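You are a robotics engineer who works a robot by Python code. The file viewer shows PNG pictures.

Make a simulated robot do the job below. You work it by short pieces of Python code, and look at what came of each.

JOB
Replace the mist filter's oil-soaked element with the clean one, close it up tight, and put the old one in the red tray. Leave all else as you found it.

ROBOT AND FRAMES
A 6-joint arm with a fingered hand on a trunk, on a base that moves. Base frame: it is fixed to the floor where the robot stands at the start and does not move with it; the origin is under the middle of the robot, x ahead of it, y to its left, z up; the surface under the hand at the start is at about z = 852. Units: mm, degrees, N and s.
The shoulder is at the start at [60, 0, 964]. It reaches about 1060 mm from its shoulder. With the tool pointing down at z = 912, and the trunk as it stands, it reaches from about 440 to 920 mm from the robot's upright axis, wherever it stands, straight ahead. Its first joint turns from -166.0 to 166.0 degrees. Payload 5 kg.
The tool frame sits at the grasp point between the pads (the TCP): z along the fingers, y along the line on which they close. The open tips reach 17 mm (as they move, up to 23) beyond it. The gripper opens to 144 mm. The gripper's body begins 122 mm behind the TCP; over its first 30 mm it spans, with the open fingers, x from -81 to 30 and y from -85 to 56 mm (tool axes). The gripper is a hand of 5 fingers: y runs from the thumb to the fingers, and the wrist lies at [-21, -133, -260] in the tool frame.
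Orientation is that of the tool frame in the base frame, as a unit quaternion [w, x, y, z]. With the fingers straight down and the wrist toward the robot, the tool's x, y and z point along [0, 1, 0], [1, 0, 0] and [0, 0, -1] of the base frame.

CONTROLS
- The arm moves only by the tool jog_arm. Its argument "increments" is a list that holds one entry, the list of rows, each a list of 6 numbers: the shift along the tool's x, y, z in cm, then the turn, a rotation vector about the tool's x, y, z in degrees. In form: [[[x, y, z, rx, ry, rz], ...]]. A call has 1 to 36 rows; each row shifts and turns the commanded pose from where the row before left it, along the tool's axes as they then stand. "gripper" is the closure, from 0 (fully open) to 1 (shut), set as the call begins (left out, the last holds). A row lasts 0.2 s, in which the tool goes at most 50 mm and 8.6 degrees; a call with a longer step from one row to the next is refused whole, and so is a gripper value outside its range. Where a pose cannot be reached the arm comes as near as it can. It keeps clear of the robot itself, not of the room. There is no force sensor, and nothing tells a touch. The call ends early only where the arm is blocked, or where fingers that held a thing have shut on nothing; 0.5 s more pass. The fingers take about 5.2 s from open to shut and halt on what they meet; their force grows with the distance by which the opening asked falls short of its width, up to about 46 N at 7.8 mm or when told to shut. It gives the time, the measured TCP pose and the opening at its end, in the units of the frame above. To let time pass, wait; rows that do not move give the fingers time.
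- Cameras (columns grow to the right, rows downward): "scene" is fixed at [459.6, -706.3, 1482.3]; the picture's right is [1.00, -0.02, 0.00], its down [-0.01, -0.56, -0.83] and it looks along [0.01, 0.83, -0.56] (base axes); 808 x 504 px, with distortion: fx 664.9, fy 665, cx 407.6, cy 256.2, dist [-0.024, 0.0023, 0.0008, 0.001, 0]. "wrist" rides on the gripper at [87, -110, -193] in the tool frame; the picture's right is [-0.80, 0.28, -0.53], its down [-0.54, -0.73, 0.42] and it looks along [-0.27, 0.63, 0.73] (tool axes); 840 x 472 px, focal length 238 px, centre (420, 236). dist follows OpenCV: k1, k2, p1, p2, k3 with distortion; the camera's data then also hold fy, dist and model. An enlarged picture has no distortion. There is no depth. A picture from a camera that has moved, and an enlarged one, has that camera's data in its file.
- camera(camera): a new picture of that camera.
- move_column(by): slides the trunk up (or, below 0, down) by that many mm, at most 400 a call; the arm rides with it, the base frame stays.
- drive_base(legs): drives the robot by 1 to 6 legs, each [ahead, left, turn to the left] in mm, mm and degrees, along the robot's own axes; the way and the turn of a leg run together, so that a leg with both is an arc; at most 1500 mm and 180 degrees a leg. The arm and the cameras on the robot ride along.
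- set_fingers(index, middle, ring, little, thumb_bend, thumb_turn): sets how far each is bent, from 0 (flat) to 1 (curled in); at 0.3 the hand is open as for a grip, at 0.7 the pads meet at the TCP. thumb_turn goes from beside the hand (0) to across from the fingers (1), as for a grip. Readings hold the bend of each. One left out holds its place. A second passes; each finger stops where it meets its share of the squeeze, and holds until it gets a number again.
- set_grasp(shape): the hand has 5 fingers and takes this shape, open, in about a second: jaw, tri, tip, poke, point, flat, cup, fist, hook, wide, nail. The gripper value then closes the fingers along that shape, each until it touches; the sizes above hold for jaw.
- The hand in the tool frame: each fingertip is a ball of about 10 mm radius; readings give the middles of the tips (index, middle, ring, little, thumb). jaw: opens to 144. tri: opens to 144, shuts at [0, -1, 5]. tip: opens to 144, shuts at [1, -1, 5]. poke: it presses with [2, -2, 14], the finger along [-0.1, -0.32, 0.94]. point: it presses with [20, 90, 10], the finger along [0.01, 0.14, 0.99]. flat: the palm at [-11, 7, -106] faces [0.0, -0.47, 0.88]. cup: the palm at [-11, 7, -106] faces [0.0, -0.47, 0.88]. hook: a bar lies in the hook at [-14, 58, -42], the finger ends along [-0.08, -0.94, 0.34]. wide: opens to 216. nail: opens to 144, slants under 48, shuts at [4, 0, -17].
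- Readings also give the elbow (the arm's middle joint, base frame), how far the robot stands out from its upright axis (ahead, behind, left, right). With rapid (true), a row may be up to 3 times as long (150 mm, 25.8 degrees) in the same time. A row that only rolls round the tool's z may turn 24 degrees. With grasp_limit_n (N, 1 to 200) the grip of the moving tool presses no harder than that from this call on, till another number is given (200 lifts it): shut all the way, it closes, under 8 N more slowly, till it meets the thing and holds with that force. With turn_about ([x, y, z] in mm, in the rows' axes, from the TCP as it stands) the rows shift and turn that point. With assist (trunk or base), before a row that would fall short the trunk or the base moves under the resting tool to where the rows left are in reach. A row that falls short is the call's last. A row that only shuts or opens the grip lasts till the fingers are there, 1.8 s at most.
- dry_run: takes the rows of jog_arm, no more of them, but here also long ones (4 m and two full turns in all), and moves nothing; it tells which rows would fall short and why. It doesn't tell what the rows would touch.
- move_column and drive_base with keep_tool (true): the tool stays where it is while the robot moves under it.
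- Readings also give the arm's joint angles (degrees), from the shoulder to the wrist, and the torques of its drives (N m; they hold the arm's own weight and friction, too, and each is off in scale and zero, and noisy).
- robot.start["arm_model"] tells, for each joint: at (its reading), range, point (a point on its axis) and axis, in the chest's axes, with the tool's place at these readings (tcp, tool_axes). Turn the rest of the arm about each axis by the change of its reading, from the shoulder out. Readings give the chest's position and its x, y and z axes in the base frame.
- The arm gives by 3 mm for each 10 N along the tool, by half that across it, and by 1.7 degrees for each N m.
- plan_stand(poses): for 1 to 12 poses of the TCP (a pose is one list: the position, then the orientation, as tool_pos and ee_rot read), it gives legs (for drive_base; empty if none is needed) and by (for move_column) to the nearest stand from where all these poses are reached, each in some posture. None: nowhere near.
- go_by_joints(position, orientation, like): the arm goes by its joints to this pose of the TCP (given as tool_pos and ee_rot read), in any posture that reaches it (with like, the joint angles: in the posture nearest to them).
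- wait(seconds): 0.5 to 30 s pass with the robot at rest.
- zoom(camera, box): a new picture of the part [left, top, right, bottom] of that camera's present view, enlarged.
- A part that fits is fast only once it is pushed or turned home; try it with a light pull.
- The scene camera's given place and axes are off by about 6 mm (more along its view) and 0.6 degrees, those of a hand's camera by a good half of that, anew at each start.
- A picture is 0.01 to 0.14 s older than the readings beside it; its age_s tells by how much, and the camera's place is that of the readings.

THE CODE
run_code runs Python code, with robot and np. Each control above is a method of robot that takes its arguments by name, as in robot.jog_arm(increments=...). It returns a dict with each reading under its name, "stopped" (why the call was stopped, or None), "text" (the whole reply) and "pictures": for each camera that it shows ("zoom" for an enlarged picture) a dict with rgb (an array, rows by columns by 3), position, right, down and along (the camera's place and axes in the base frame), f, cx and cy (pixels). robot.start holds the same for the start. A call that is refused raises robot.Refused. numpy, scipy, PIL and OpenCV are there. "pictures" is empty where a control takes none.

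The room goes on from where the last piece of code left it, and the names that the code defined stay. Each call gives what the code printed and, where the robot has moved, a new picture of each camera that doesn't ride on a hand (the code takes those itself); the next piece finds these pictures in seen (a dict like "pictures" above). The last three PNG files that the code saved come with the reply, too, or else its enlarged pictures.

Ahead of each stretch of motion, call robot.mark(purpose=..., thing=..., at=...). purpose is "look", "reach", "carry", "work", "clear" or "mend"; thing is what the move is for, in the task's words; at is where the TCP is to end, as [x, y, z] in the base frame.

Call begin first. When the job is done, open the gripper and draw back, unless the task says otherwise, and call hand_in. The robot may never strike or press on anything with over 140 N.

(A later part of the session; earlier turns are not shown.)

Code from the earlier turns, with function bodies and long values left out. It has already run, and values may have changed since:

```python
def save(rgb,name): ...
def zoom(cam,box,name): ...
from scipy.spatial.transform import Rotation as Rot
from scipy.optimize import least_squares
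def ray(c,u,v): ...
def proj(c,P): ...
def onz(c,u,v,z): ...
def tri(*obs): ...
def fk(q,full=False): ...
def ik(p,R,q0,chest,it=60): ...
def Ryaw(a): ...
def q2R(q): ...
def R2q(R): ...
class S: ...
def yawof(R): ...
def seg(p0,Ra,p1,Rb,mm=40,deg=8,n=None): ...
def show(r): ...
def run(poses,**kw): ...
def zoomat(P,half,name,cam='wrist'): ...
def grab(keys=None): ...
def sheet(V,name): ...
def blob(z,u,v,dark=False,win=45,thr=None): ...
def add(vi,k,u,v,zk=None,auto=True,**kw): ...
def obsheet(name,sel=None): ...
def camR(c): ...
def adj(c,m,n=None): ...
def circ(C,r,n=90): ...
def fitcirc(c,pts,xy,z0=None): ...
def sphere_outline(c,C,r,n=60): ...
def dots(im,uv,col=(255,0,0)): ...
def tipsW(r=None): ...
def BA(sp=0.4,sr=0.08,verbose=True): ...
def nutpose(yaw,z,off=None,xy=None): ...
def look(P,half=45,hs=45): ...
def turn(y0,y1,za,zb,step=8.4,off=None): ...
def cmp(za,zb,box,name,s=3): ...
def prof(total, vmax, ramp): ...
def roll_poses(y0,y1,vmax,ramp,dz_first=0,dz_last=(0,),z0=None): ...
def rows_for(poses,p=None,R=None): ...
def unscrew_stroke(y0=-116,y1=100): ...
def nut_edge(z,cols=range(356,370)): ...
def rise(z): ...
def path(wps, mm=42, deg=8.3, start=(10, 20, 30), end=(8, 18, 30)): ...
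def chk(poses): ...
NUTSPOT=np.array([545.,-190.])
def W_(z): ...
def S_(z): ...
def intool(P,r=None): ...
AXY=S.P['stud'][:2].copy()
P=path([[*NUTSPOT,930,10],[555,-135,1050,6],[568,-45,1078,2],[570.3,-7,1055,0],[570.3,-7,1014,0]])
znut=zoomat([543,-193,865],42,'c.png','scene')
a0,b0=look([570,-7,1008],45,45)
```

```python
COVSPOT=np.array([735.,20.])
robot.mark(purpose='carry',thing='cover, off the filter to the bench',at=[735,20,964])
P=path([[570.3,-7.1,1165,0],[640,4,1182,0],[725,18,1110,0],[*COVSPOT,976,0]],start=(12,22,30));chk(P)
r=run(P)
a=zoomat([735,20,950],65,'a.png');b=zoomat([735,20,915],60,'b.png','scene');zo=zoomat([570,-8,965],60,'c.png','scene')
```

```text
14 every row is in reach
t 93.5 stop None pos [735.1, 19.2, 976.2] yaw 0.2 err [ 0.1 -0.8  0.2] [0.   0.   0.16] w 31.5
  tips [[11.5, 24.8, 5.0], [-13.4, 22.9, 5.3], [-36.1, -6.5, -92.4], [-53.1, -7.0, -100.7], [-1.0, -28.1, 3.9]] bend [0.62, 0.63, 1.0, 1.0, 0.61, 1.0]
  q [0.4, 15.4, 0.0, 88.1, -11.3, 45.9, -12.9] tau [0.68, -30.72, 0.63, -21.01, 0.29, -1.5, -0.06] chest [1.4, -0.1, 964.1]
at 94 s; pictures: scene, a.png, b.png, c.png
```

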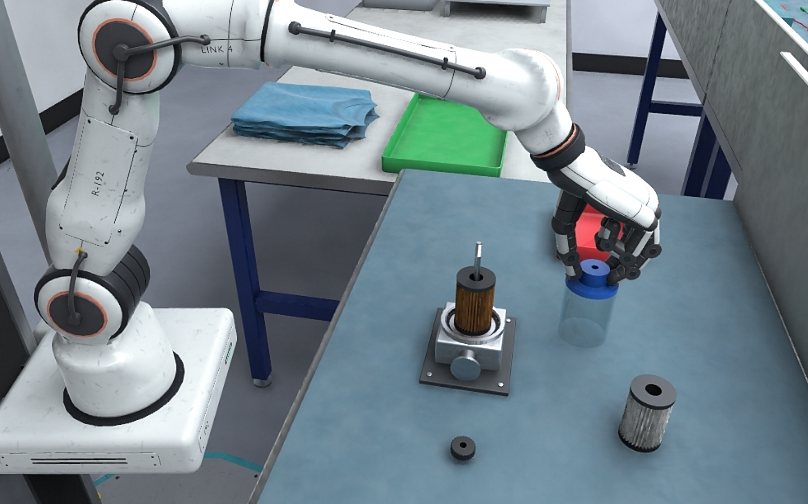

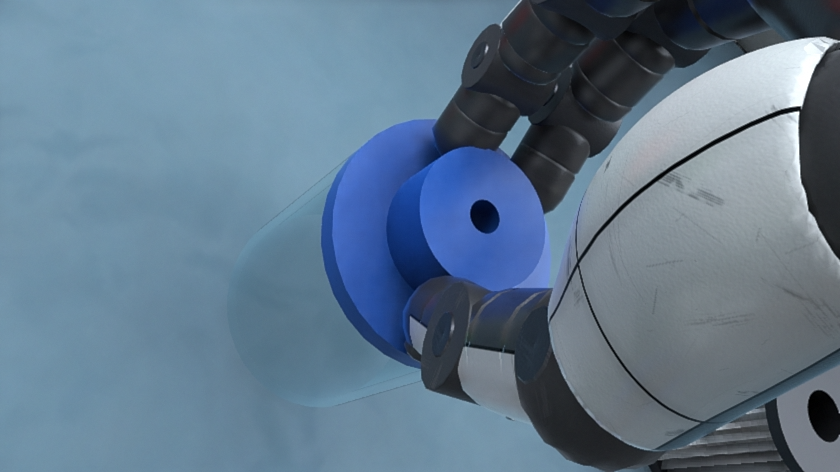

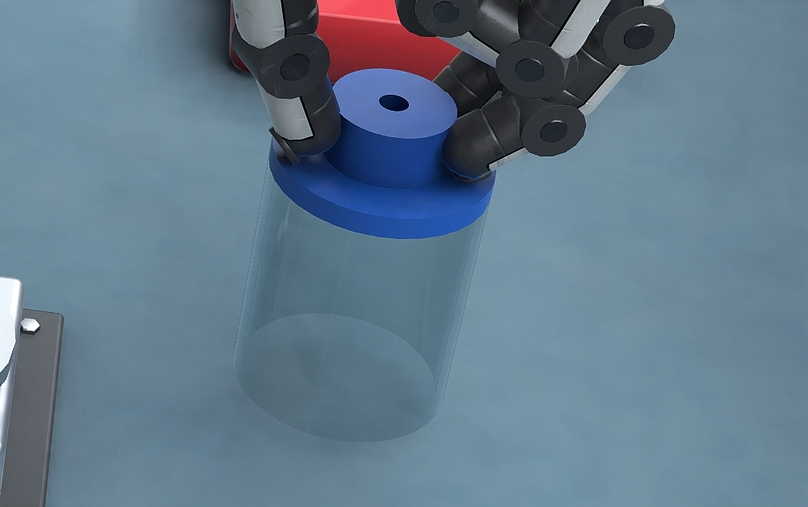

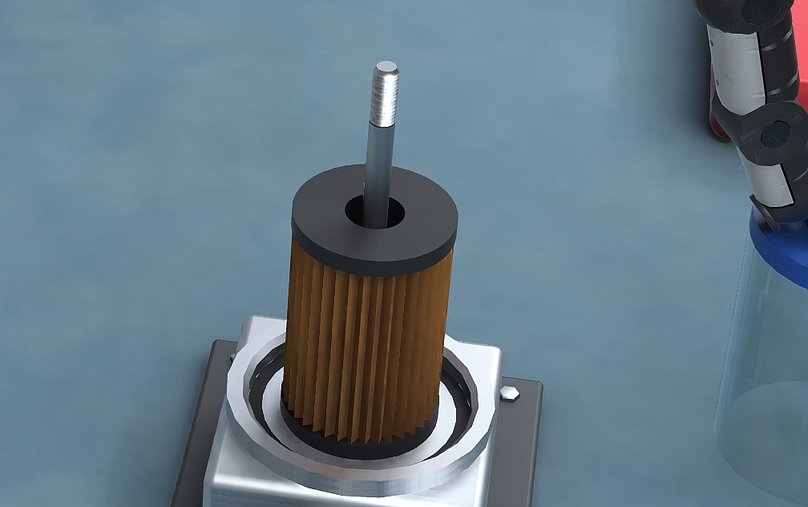

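```python
def circ3(top,ax,d,r,n=360):
    ax=ax/np.linalg.norm(ax);e1=np.cross(ax,[0,1,0]);e1/=np.linalg.norm(e1);e2=np.cross(ax,e1);t=np.linspace(0,2*np.pi,n,endpoint=False)
    return top-ax*d+r*(np.outer(np.cos(t),e1)+np.outer(np.sin(t),e2))
def pdist(uv,p):
    i=np.argmin(((uv-p)**2).sum(1));t=uv[(i+1)%len(uv)]-uv[i-1];t/=np.linalg.norm(t);d=p-uv[i];return d[0]*t[1]-d[1]*t[0]
def fitbody(obs,top0,dims,free=(),tiltprior=None):
    # obs: (cam, circle name or 'c', [(u,v)...]); dims: name->[depth,radius]
    def un(x):
        D={k:list(v) for k,v in dims.items()}
        for (k,j),val in zip(free,x[5:]):D[k][j]=val
        ax=np.array([np.tan(np.radians(x[3])),np.tan(np.radians(x[4])),1]);return x[:3],ax/np.linalg.norm(ax),D
    def res(x):
        top,ax,D=un(x);r=[]
        for c,k,pts in obs:
            if k=='c': r+=list(2*(proj(c,top)[0]-pts[0]))
            else:
                uv=proj(c,circ3(top,ax,*D[k]));r+=[pdist(uv,np.array(p,float)) for p in pts]
        if tiltprior: r+=list(x[3:5]/tiltprior)
        return r
    s=least_squares(res,np.r_[top0,0.01,0.01,[dims[k][j] for k,j in free]],diff_step=None,x_scale=1.0)
    top,ax,D=un(s.x);print('top',top,'tilt(x,y) deg',s.x[3:5],'free',s.x[5:],'rms',np.sqrt(np.mean(s.fun**2)).round(2))
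    return top,ax,D
def overlay(z,c,top,ax,D,name):
    im=np.array(z['rgb']).copy()
    for k,(d,r_) in D.items(): dots(im,proj(c,circ3(top,ax,d,r_,48)),(255,255,0))
    save(im,name)
COV={'hole':[0,4.8],'bt':[0,20],'bb':[20,20],'ft':[20,36],'fb':[28,36],'rim':[113,35]}
top,ax,D=fitbody([(W_(a),'c',[(484.5,216.5)]),(S_(b),'c',[(394,103)]),(S_(b),'rim',[(234,365),(365,442),(420,431),(290,426)]),(S_(b),'fb',[(405,239),(320,218),(470,224)]),(W_(a),'fb',[(321,232),(345,316)]),(W_(a),'rim',[(228,305),(250,371),(310,406)])],[733,19,976],COV,free=[('rim',0),('rim',1)])
overlay(a,W_(a),top,ax,D,'a.png');overlay(b,S_(b),top,ax,D,'b.png');print(intool(top))
print(fitcirc(S_(zo),[(292,207),(458,217),(375,163),(375,262)],AXY))
print(onz(S_(zo),375.5,211,980))
```

```text
top [735.5   19.02 976.48] tilt(x,y) deg [0.08 0.81] free [113.69  36.21] rms 0.41
[-0.18  0.4  -0.28]
(array([980.06,  26.26]), array([-0.42, -0.19,  0.3 ,  0.32]))
[570.38  -7.69 980.  ]
at 94 s; pictures: a.png, b.png
```

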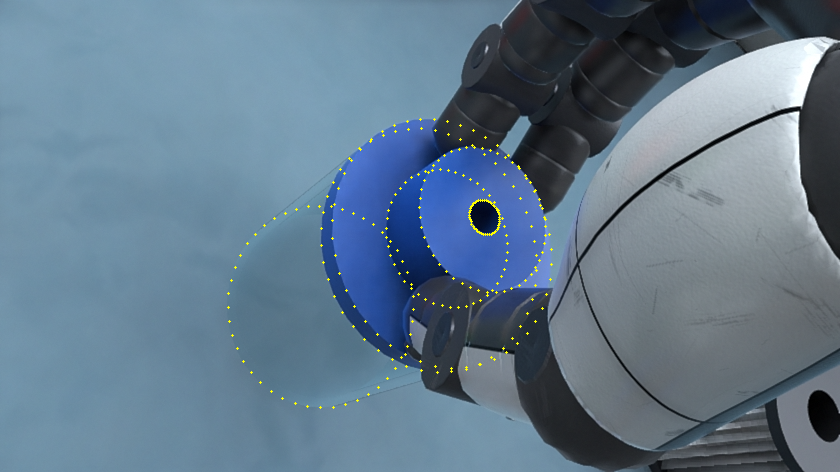

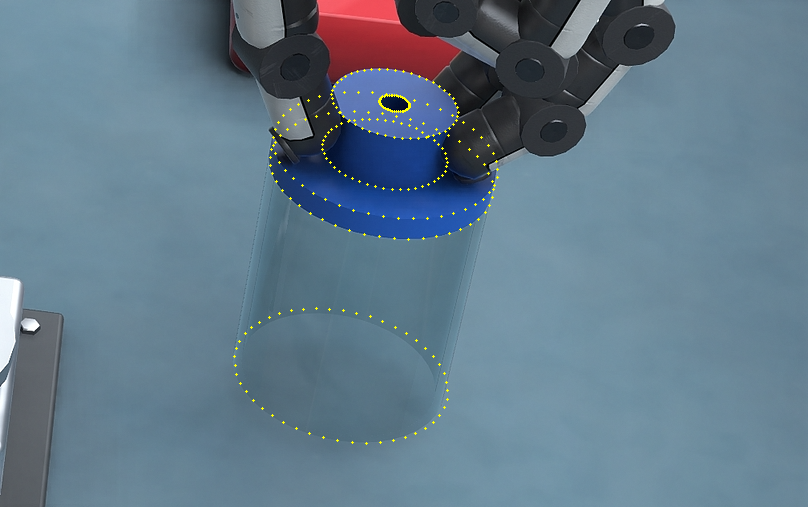

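```python
COV['rim']=[113.7,36]
r=run([nutpose(0,z,xy=COVSPOT) for z in (970,966,964.2)])
robot.mark(purpose='clear',thing='cover, let go on the bench',at=[735,20,964])
r=run([(S.p,S.R)],gripper=0.6)
robot.mark(purpose='reach',thing='oil-soaked element',at=[570,-8,970])
P=path([[*COVSPOT,1005,0],[690,12,1068,0],[610,-1,1082,0],[570,-7.7,1045,0],[570,-7.7,970,0]]);chk(P)
r=run(P,gripper=0.47)
a=zoomat([570,-8,965],65,'a.png');b=zoomat([570,-8,975],60,'b.png','scene');zcov=zoomat([735,20,910],55,'c.png','scene')
```

```text
t 95.2 stop None pos [733.7, 19.1, 965.3] yaw 0.2 err [-1.3 -0.9  1.1] [0.   0.   0.16] w 31.6
  tips [[11.5, 24.8, 5.0], [-13.4, 22.9, 5.3], [-36.1, -6.5, -92.4], [-53.1, -7.0, -100.7], [0.2, -27.9, 4.9]] bend [0.62, 0.63, 1.0, 1.0, 0.6, 1.0]
  q [0.3, 15.5, 0.0, 89.4, -10.9, 44.1, -12.3] tau [0.27, -31.56, 0.59, -21.26, 0.14, -1.33, -0.03] chest [1.3, -0.1, 964.1]
t 96.9 stop None pos [733.7, 19.1, 965.7] yaw 0.2 err [-1.3 -0.9  1.5] [0.   0.   0.16] w 57.5
  tips [[13.6, 37.6, 6.9], [-12.6, 38.4, 4.8], [-34.9, -10.5, -79.2], [-52.0, -10.7, -88.7], [-0.5, -39.9, 4.2]] bend [0.54, 0.54, 0.95, 0.97, 0.54, 1.0]
  q [0.3, 15.5, 0.0, 89.4, -10.9, 44.2, -12.4] tau [0.39, -30.34, 0.88, -19.93, 0.2, -1.31, -0.04] chest [1.3, -0.1, 964.1]
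12 every row is in reach
t 99.8 stop None pos [568.5, -7.7, 972.7] yaw 0.3 err [-1.5  0.   2.7] [0.   0.   0.32] w 75.7
  tips [[12.6, 47.8, 5.9], [-12.7, 48.4, 6.5], [-34.9, -10.5, -79.2], [-52.0, -11.9, -88.5], [0.4, -49.5, 4.3]] bend [0.49, 0.49, 0.95, 0.96, 0.48, 1.0]
  q [4.6, -10.5, 0.0, 118.2, -5.6, 41.3, -18.6] tau [1.26, -17.45, 1.04, -20.31, 0.37, -1.17, -0.12] chest [1.3, 1.0, 965.2]
at 100 s; pictures: scene, a.png, b.png, c.png
```

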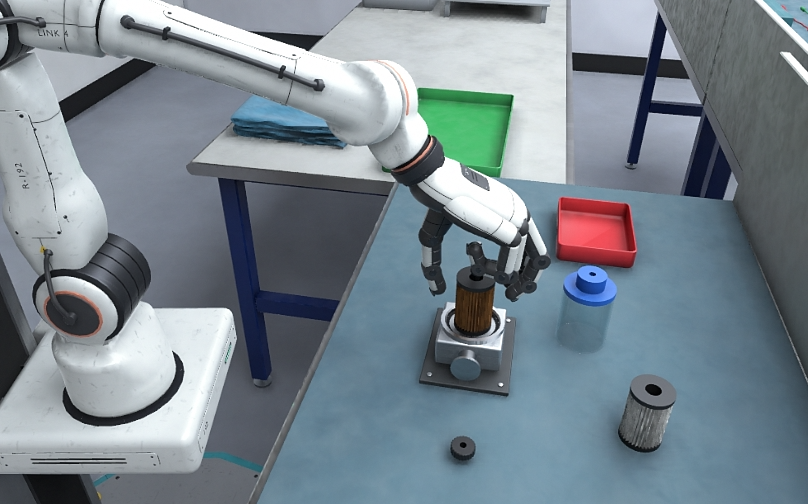

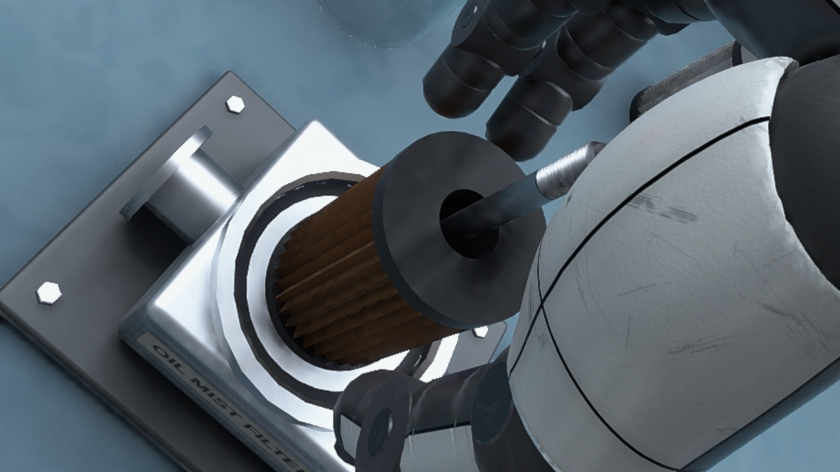

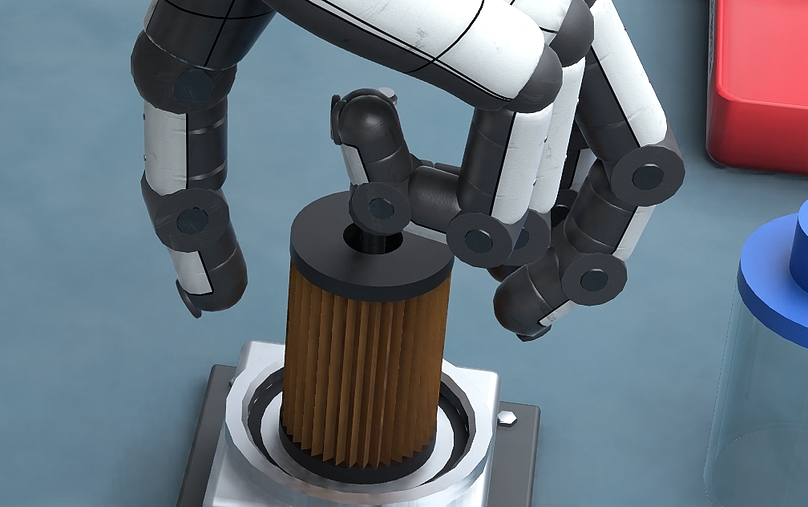

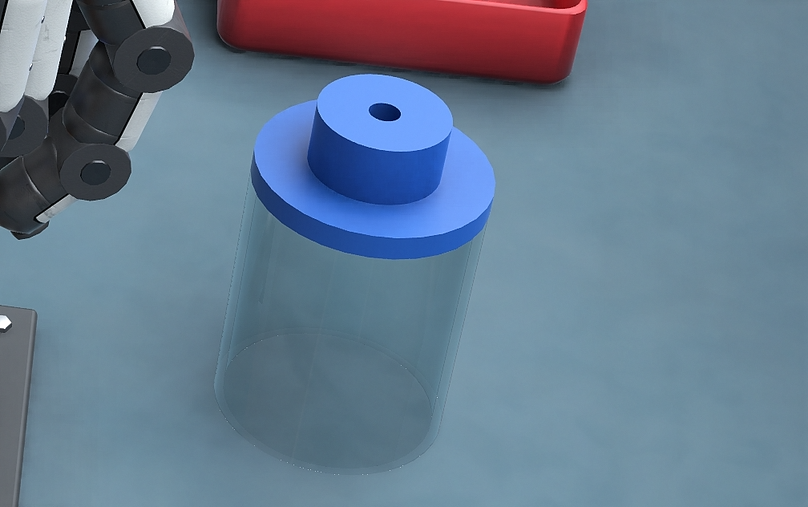

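```python
def sync(k=0.7):
    S.p=S.p+k*(np.array(S.last['tool_pos'])-S.p)
    S.R=Rot.from_rotvec(0.5*Rot.from_matrix(q2R(S.last['ee_rot'])@S.R.T).as_rotvec()).as_matrix()@S.R
sync()
r=run([nutpose(0,971,xy=[570.3,-7.7])]*6,gripper=1.0,grasp_limit_n=20)
a0=zoomat([570,-8,965],65,None);b0=zoomat([570,-8,975],60,'c.png','scene')
robot.mark(purpose='carry',thing='oil-soaked element, to the red tray',at=[821,291,926])
r=run([nutpose(0,971+d,xy=[570.3,-7.7]) for d in (3,7,13,21,32)])
a=zoomat([570,-8,985],65,'a.png');b=zoomat([570,-8,975],60,'b.png','scene')
```

```text
t 101.5 stop None pos [571.2, -6.6, 972.3] yaw 0.2 err [0.9 1.1 1.3] [0.   0.   0.16] w 43.0
  tips [[11.9, 29.4, 4.7], [-12.8, 29.0, 5.2], [-34.8, -10.3, -79.7], [-52.6, -11.2, -89.5], [0.2, -36.6, 4.1]] bend [0.59, 0.6, 0.96, 0.97, 0.57, 1.0]
  q [4.5, -10.2, 0.0, 117.9, -5.6, 41.2, -18.5] tau [0.36, -18.76, 0.85, -20.1, 0.33, -1.37, -0.06] chest [1.3, 0.9, 965.2]
t 103.7 stop None pos [571.8, -9.0, 1001.1] yaw 0.2 err [ 1.5 -1.3 -1.9] [0.   0.   0.16] w 41.4
  tips [[13.1, 29.2, 5.1], [-12.5, 27.8, 6.5], [-34.5, -7.3, -92.9], [-52.1, -8.5, -98.7], [-0.4, -35.2, 4.3]] bend [0.59, 0.6, 1.0, 1.0, 0.57, 1.0]
  q [4.7, -11.1, 0.0, 114.5, -7.3, 46.2, -19.6] tau [1.1, -18.21, 0.98, -20.51, 0.42, -1.39, -0.07] chest [1.3, 0.9, 965.2]
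at 104 s; pictures: scene, c.png, a.png, b.png
```

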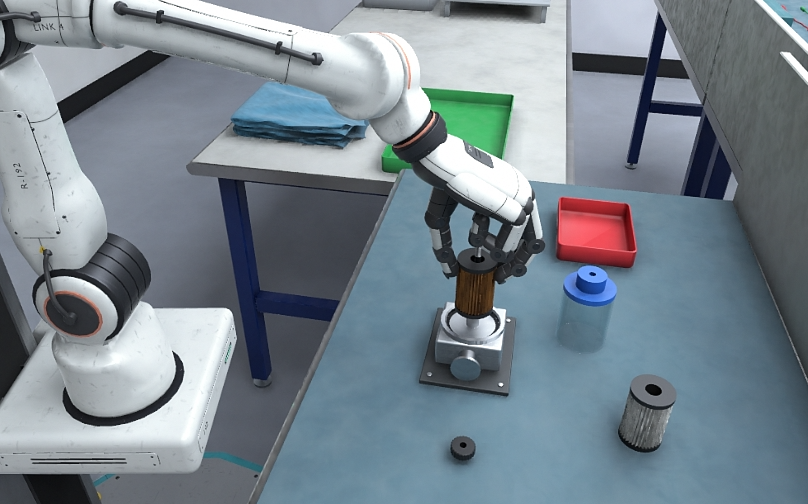

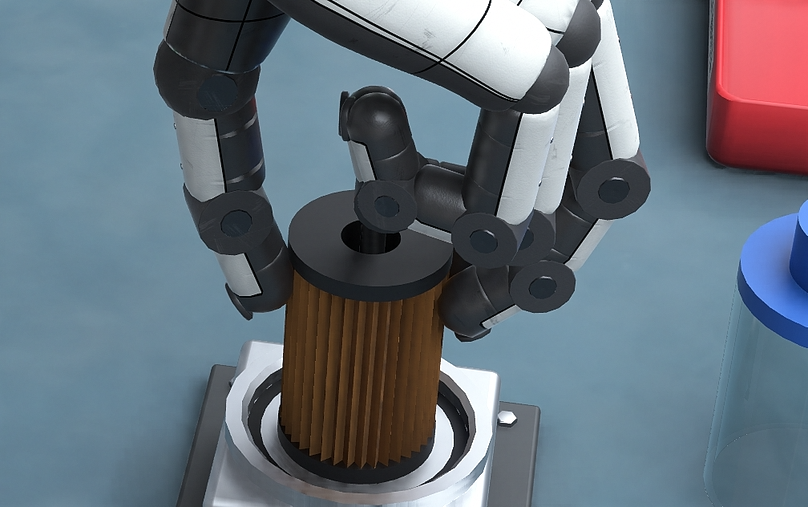

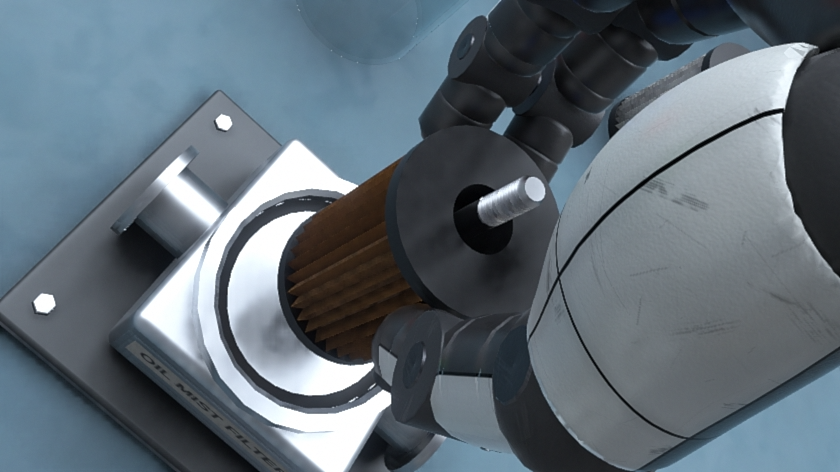

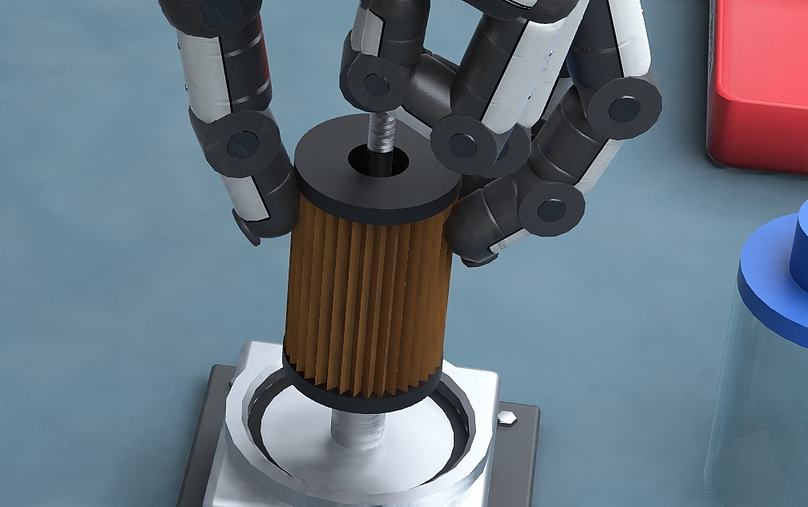

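```python
TRAY=np.array([819.,286.])
P=path([[570.3,-7.7,1120,0],[630,65,1138,3],[790,255,1065,13],[*TRAY,985,15],[*TRAY,936,15]],start=(12,22,30));chk(P)
r=run(P)
a=zoomat([*TRAY,915],70,'a.png');b=zoomat([*TRAY,900],50,'b.png','scene');zseat=zoomat([570,-8,955],60,'c.png','scene')
```

```text
18 every row is in reach
t 108.3 stop None pos [820.3, 285.9, 935.9] yaw 15.1 err [ 1.3 -0.1 -0.1] [-0.02  0.16  0.11] w 41.2
  tips [[13.1, 29.2, 5.1], [-12.8, 28.1, 6.0], [-35.8, -6.5, -93.6], [-52.1, -8.5, -98.7], [-0.4, -35.2, 4.3]] bend [0.59, 0.6, 1.0, 1.0, 0.57, 1.0]
  q [-19.8, 41.4, 0.0, 54.8, -18.5, 54.8, -7.9] tau [1.03, -41.14, 0.54, -20.43, 0.06, -1.42, -0.04] chest [2.1, 0.3, 964.6]
at 108 s; pictures: scene, a.png, b.png, c.png
```

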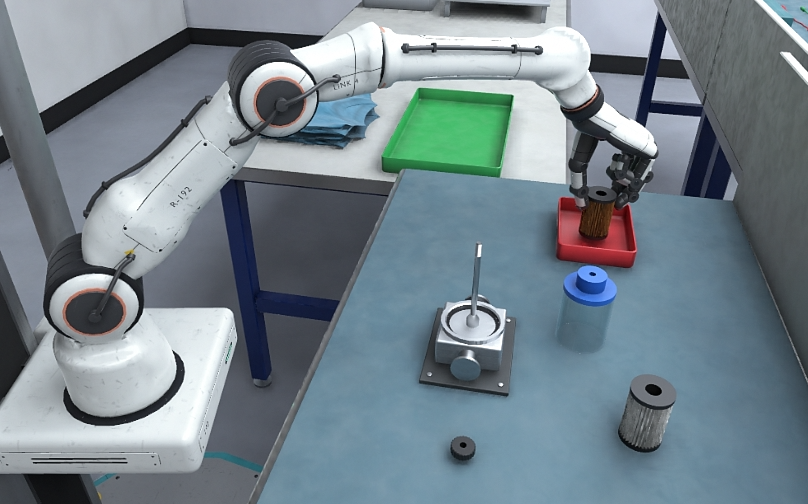

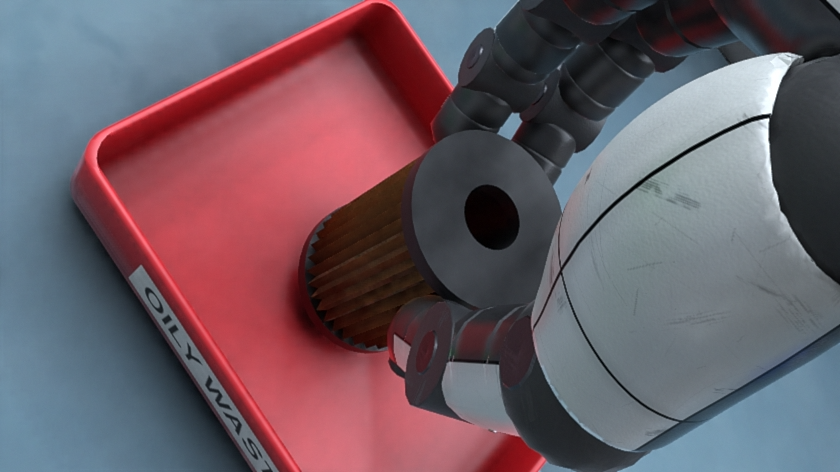

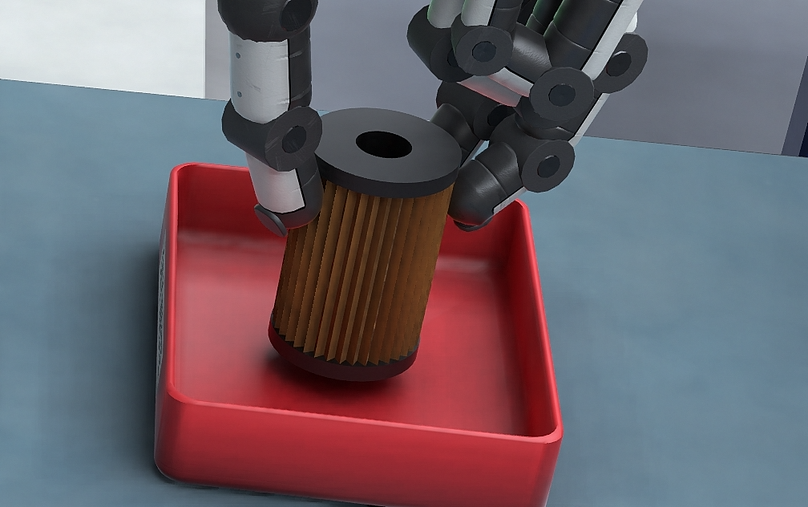

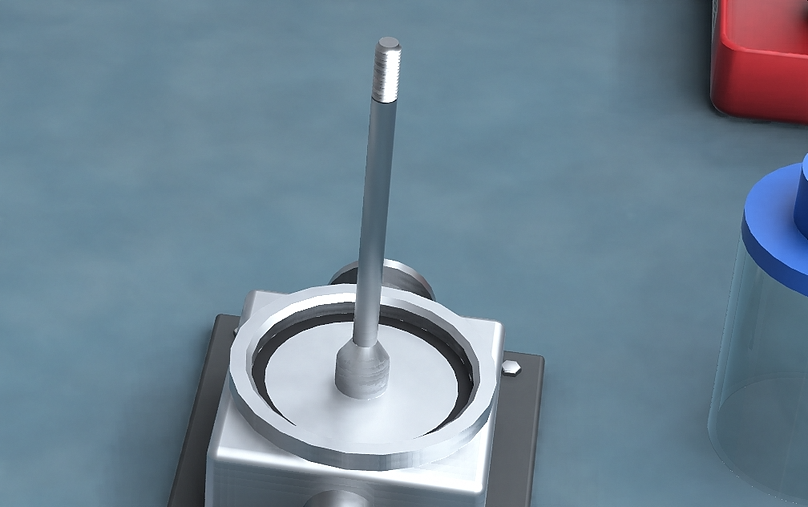

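```python
EL={'hole':[0,9.5],'t':[0,26],'tb':[6,26],'b':[80,26]}
top,ax,D=fitbody([(W_(a),'c',[(492,217)]),(S_(b),'c',[(384,144.5)]),(S_(b),'b',[(268,335),(352,381),(400,372),(300,369)]),(W_(a),'b',[(298,268),(320,328),(365,352)]),(W_(a),'t',[(411,205),(475,130),(440,281)])],[819,286,944],EL)
print(intool(top))
print(onz(S_(zcov),385,112,965),onz(S_(znut),350.5,216.5,867.6))
```

```text
top [818.93 283.53 946.  ] tilt(x,y) deg [ 0.37 -1.09] free [] rms 0.82
[ -1.93  -1.97 -10.09]
[734.19  18.96 965.  ] [ 543.09 -191.85  867.6 ]
at 108 s; pictures: none, as the robot has not moved
```

```python
r=run([nutpose(15,z,xy=TRAY) for z in (930,926,923.8)])
robot.mark(purpose='clear',thing='oil-soaked element, let go in the red tray',at=[*TRAY,924])
r=run([(S.p,S.R)],gripper=0.55)
zt=zoomat([*TRAY,900],50,'c.png','scene')
sync()
NEW=S.P['hole'][:2]
robot.mark(purpose='reach',thing='clean element',at=[766,-166,922])
P=path([[*TRAY,975,15],[805,200,1030,11],[775,-90,1025,2],[*(NEW+[0.8,0.5]),975,0],[*(NEW+[0.8,0.5]),922,0]]);chk(P)
r=run(P,gripper=0.47)
a=zoomat([*NEW,915],65,'a.png');b=zoomat([*NEW,915],60,'b.png','scene')
```

```text
t 109.3 stop None pos [820.8, 285.2, 925.9] yaw 15.1 err [ 1.8 -0.8  2.1] [-0.02  0.16  0.11] w 40.6
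  tips [[13.1, 29.2, 5.1], [-12.8, 28.1, 6.0], [-35.8, -6.5, -93.6], [-52.1, -8.5, -98.7], [-1.4, -34.7, 3.7]] bend [0.59, 0.6, 1.0, 1.0, 0.57, 1.0]
  q [-19.8, 41.5, 0.0, 56.1, -18.0, 53.0, -7.2] tau [0.82, -39.71, 0.17, -19.82, -0.13, -1.38, -0.06] chest [2.0, 0.3, 964.7]
t 110.8 stop None pos [819.1, 285.9, 924.4] yaw 15.1 err [ 0.1 -0.1  0.6] [-0.02  0.16  0.11] w 65.3
  tips [[12.5, 42.8, 4.6], [-12.6, 41.6, 4.8], [-35.5, -8.9, -83.6], [-51.4, -12.0, -88.7], [0.6, -43.7, 4.2]] bend [0.52, 0.52, 0.97, 0.97, 0.52, 1.0]
  q [-19.8, 41.6, 0.0, 56.2, -18.0, 52.9, -7.2] tau [0.85, -40.67, 0.54, -20.45, 0.02, -1.35, -0.1] chest [2.1, 0.3, 964.6]
18 every row is in reach
t 115.6 stop None pos [767.2, -164.1, 921.2] yaw -0.2 err [ 0.7  1.3 -0.8] [ 0.08  0.08 -0.16] w 75.6
  tips [[11.2, 47.8, 5.5], [-11.6, 48.0, 4.8], [-36.7, -10.5, -77.5], [-52.1, -12.0, -88.3], [0.5, -48.5, 3.7]] bend [0.49, 0.49, 0.95, 0.96, 0.5, 1.0]
  q [18.1, 27.3, 0.0, 79.2, 5.4, 45.5, -39.9] tau [0.11, -35.44, 0.83, -19.95, 0.78, -1.05, -0.1] chest [1.8, -0.0, 963.6]
at 116 s; pictures: scene, c.png, a.png, b.png
```

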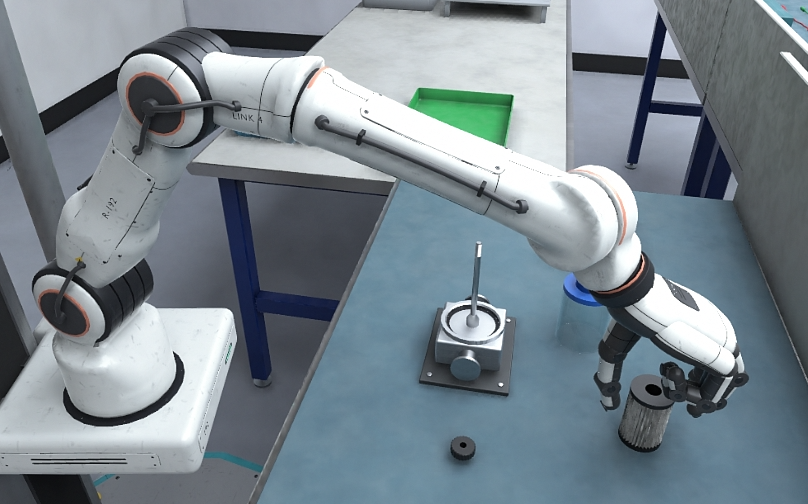

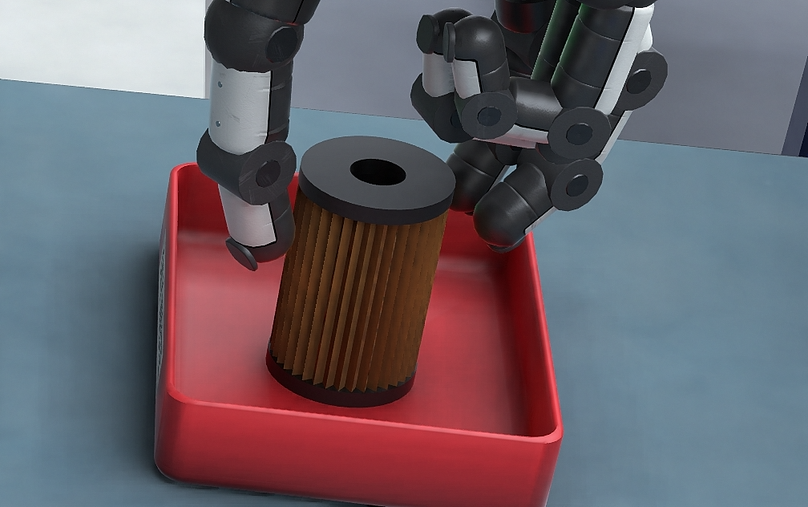

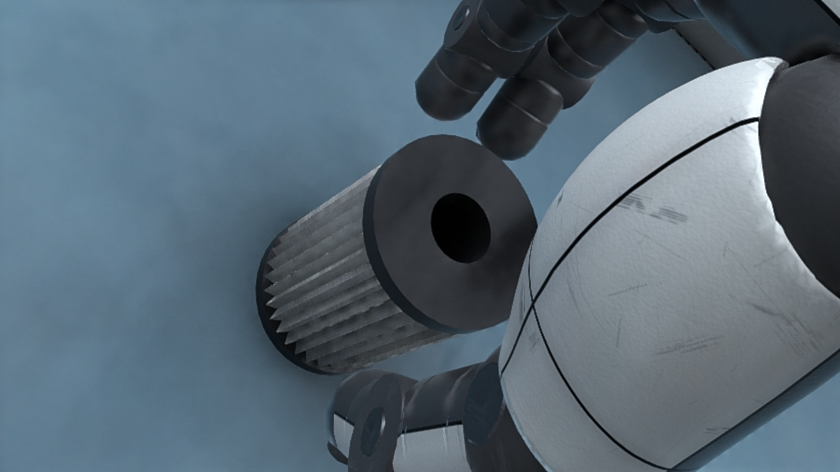

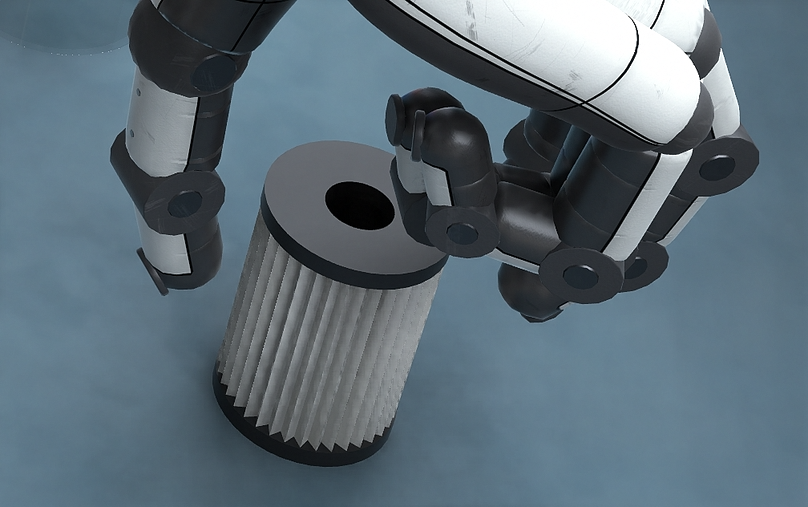

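```python
sync(0.6)
r=run([nutpose(0,922,xy=NEW+[0.8,0.5])]*6,gripper=1.0,grasp_limit_n=17)
print(r['grip_width'])
assert 35<r['grip_width']<50
b0=zoomat([*NEW,915],60,'c.png','scene')
robot.mark(purpose='carry',thing='clean element, onto the filter seat',at=[570,-8,971])
P=path([[*(NEW+[0.8,0.5]),970,0],[700,-112,1100,0],[605,-35,1135,0],[*(AXY+[0.8,0.5]),1118,0]]);chk(P)
r=run(P)
a=zoomat([*AXY,1090],65,'a.png');b=zoomat([*AXY,1075],55,'b.png','scene')
```

```text
t 117.3 stop None pos [767.2, -164.6, 922.1] yaw -0.2 err [0.7 0.8 0.1] [ 0.08  0.08 -0.16] w 46.9
  tips [[12.1, 32.3, 5.1], [-11.9, 31.8, 4.8], [-35.8, -9.9, -78.4], [-51.0, -10.7, -88.6], [-0.1, -33.3, 4.0]] bend [0.58, 0.58, 0.95, 0.97, 0.56, 1.0]
  q [18.1, 27.3, 0.0, 79.1, 5.3, 45.7, -39.9] tau [0.41, -34.8, 0.83, -19.76, 0.84, -1.05, -0.09] chest [1.8, -0.0, 963.6]
46.9
13 every row is in reach
t 121.0 stop None pos [569.1, -8.3, 1117.8] yaw 0.0 err [-1.7 -0.9 -0.2] [-0.08  0.08  0.  ] w 43.3
  tips [[11.7, 31.3, 5.2], [-12.7, 31.4, 5.7], [-36.0, -6.7, -93.2], [-52.2, -6.3, -100.4], [1.3, -33.1, 3.5]] bend [0.58, 0.59, 1.0, 1.0, 0.58, 1.0]
  q [4.6, -11.3, 0.0, 98.5, -14.5, 65.6, -23.3] tau [1.0, -17.71, 0.63, -20.25, 0.38, -1.25, -0.1] chest [-0.1, 0.2, 964.4]
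at 121 s; pictures: scene, c.png, a.png, b.png
```

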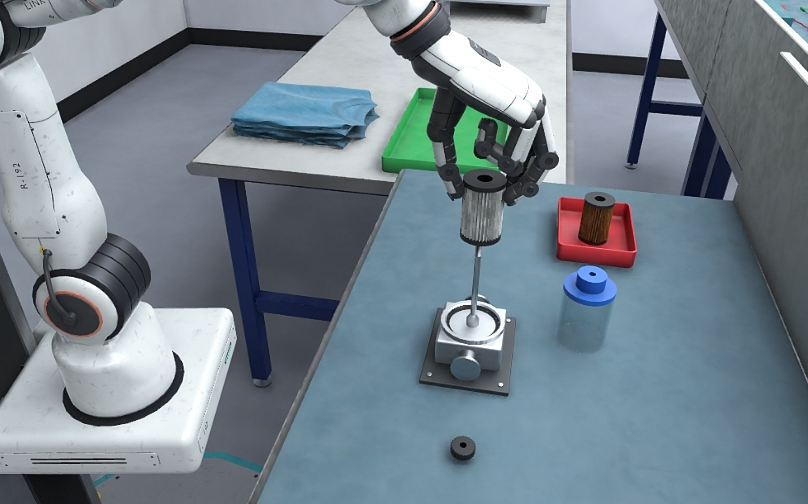

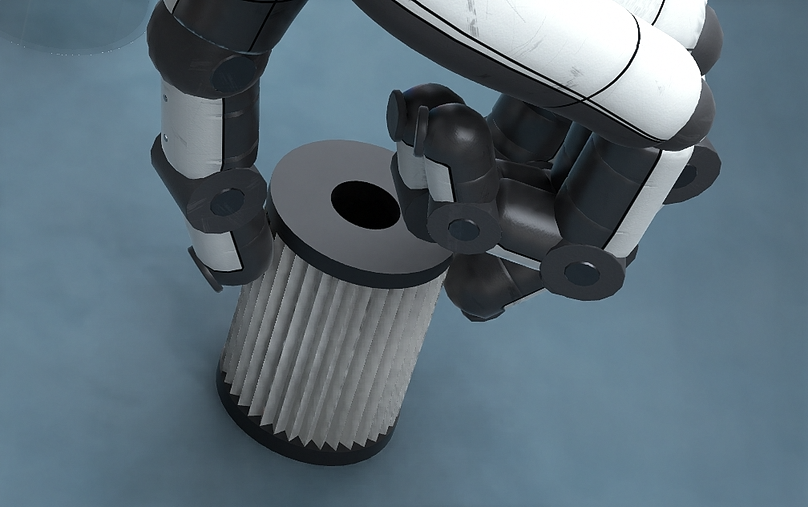

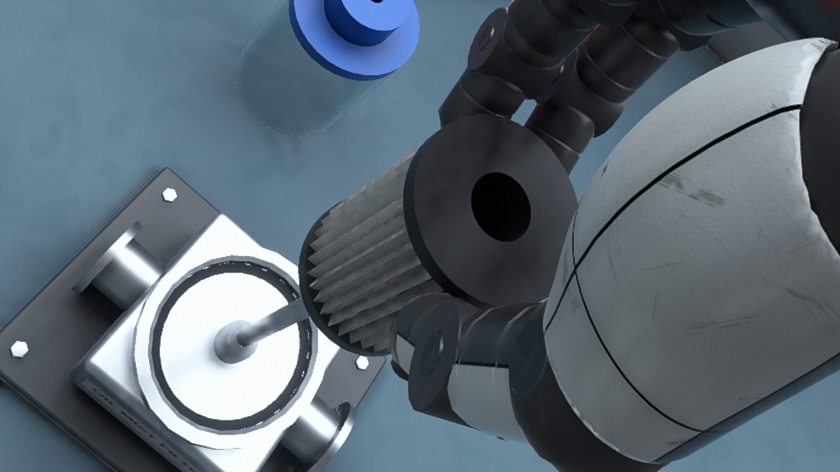

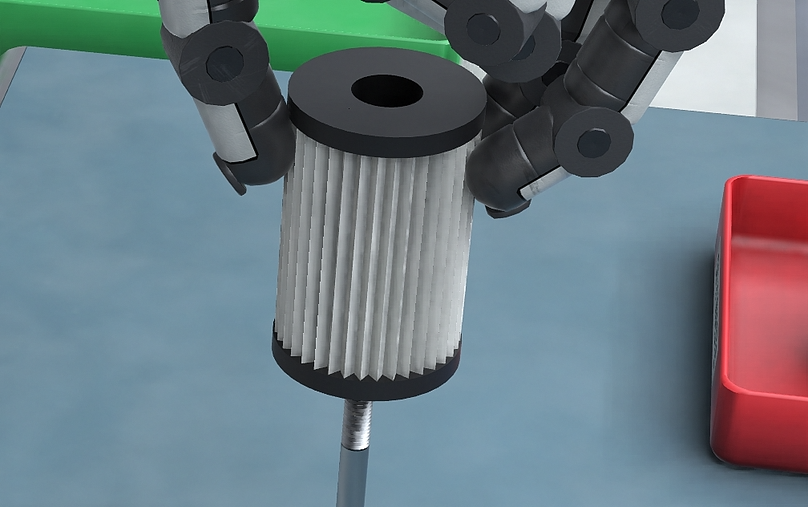

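```python
def refine(z,obs):
    # refine this wrist view's pose from known landmarks
    def res(n):
        c=adj(z,S.mw,n);r=[]
        for k,u,v in obs:r+=list((proj(c,S.P[k])[0]-[u,v])/0.7)
        return r+list(n/[.4,.4,.4,.08,.08,.08])
    s=least_squares(res,np.zeros(6));print('view fix',s.x,'res',s.fun[:-6]*.7);return adj(z,S.mw,s.x)
ca=refine(a,[('bbr',*blob(a,169,195,win=16,thr=190)),('bbl',*blob(a,19,349,win=18,thr=190))])
top,ax,D=fitbody([(ca,'c',[blob(a,501,207,dark=True,win=50,thr=22)]),(S_(b),'c',[blob(b,387,90,dark=True,win=45,thr=28)]),(S_(b),'b',[(272,345),(365,401),(440,383),(300,384)]),(ca,'b',[(298,270),(318,327),(368,355)]),(ca,'t',[(413,192),(485,114)])],[570,-8,1126],EL)
print(intool(top),'bottom',top-80*ax,AXY)
overlay(a,ca,top,ax,D,'a.png');overlay(b,S_(b),top,ax,D,'b.png')
```

```text
view fix [ 0.1  -0.05  0.11 -0.02 -0.05  0.  ] res [ 0.44 -0.58 -0.2   0.37]
top [ 570.32   -8.34 1126.15] tilt(x,y) deg [-0.19  0.43] free [] rms 1.12
[-0.05  1.21 -8.35] bottom [ 570.58   -8.94 1046.16] [570.03  -7.89]
at 121 s; pictures: a.png, b.png
```

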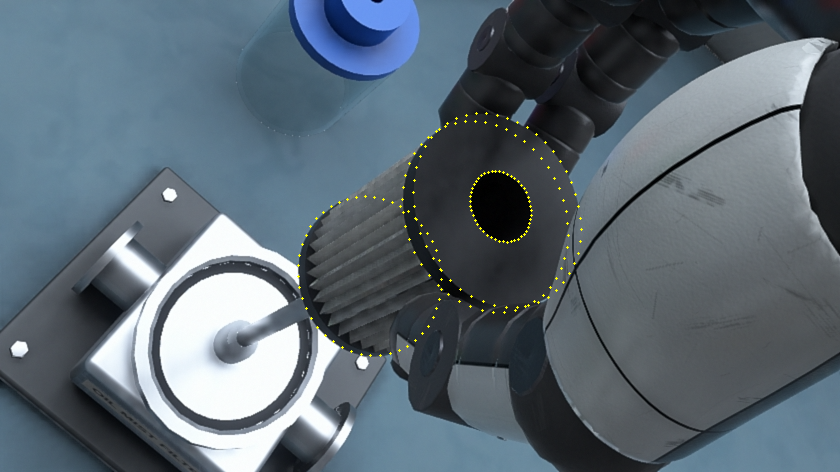

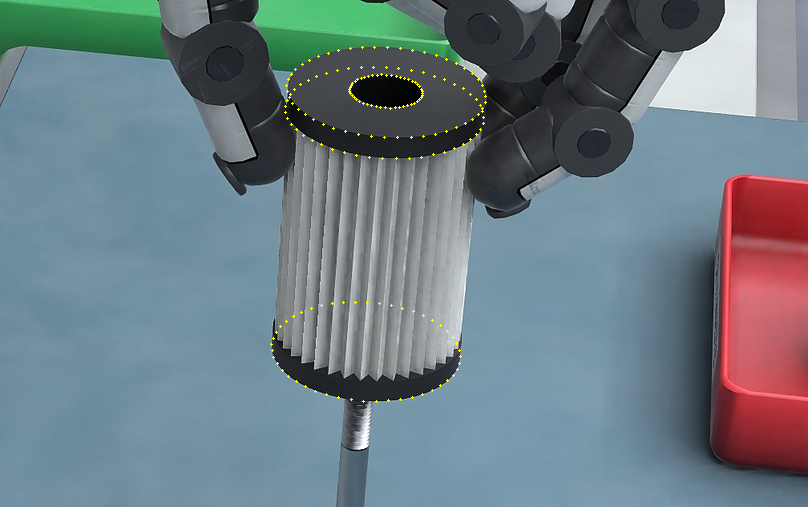

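```python
xy=S.p[:2]+[-0.4,0.8]
r=run([nutpose(0,z,xy=xy) for z in (1113,1105,1093,1075,1053,1030,1011,998,989,982,976.5,972.5,970.4)])
a=zoomat([570,-8,965],65,'a.png');b=zoomat([570,-8,975],60,'b.png','scene')
```

```text
t 123.8 stop None pos [571.3, -7.3, 971.5] yaw 0.0 err [ 0.9 -0.7  1.1] [-0.08 -0.24  0.  ] w 43.9
  tips [[11.7, 31.3, 5.2], [-11.7, 30.1, 5.5], [-36.0, -6.7, -93.2], [-52.2, -6.3, -100.4], [0.3, -33.6, 4.3]] bend [0.59, 0.59, 1.0, 1.0, 0.58, 1.0]
  q [4.6, -10.5, 0.0, 118.4, -5.6, 40.6, -18.1] tau [-0.36, -15.85, 0.9, -18.9, 0.23, -1.33, -0.06] chest [-0.5, 0.2, 964.5]
at 124 s; pictures: scene, a.png, b.png
```

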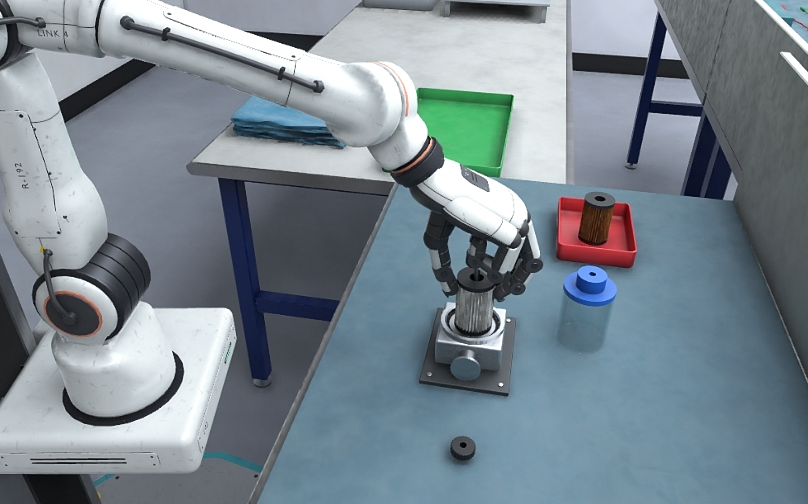

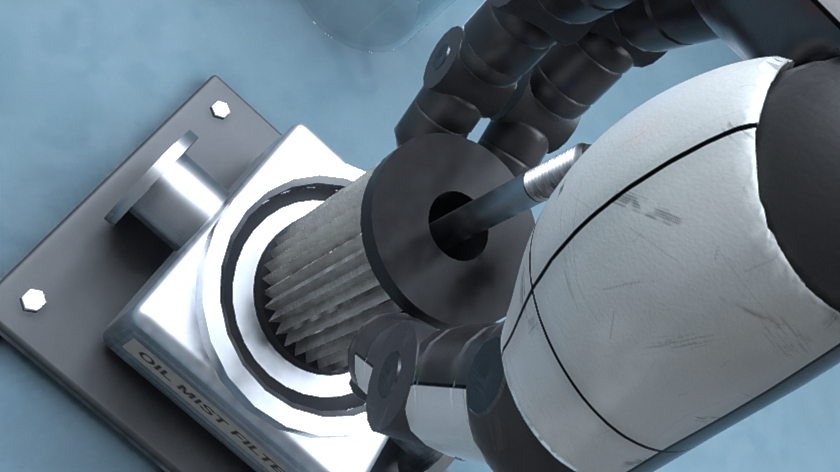

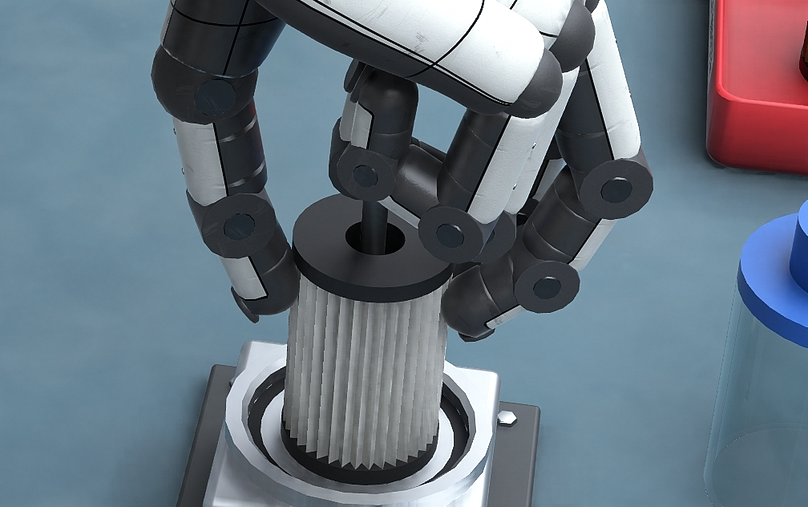

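```python
robot.mark(purpose='clear',thing='clean element, let go on its seat',at=[570,-8,971])
r=run([(S.p,S.R)],gripper=0.54)
sync(0.5)
CV=np.array([734.2,19.0])+[0.3,0.3]
robot.mark(purpose='reach',thing='blue cover with its clear bowl',at=[*CV,965])
P=path([[*xy,1045,0],[610,-1,1082,0],[690,12,1068,0],[*CV,1005,0],[*CV,965,0]]);chk(P)
r=run(P)
a=zoomat([*CV,955],50,'a.png');b=zoomat([*CV,950],45,'b.png','scene');zo2=zoomat([570,-8,965],60,'c.png','scene')
```

```text
t 125.5 stop None pos [570.8, -7.6, 967.8] yaw 0.1 err [ 0.4 -1.  -2.6] [-0.08 -0.24  0.08] w 66.4
  tips [[12.8, 42.8, 6.1], [-11.0, 42.8, 4.6], [-35.0, -9.7, -78.8], [-51.9, -11.3, -90.1], [0.5, -44.9, 3.8]] bend [0.52, 0.52, 0.95, 0.97, 0.52, 1.0]
  q [4.6, -10.4, 0.0, 118.6, -5.5, 40.4, -18.0] tau [0.95, -18.45, 0.71, -19.99, 0.29, -1.27, -0.04] chest [-0.2, 0.2, 964.4]
12 every row is in reach
t 128.5 stop None pos [733.9, 19.7, 964.2] yaw -0.1 err [-0.6  0.4 -0.8] [ 0.16  0.16 -0.08] w 66.5
  tips [[12.8, 42.8, 6.1], [-11.0, 42.8, 4.6], [-34.3, -10.5, -78.0], [-50.9, -11.9, -87.8], [0.5, -44.9, 3.8]] bend [0.52, 0.52, 0.95, 0.96, 0.52, 1.0]
  q [0.3, 15.6, 0.0, 89.4, -11.1, 44.1, -11.9] tau [0.6, -30.68, 0.51, -20.04, 0.09, -1.38, -0.03] chest [0.3, 0.8, 964.7]
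at 128 s; pictures: scene, a.png, b.png, c.png
```

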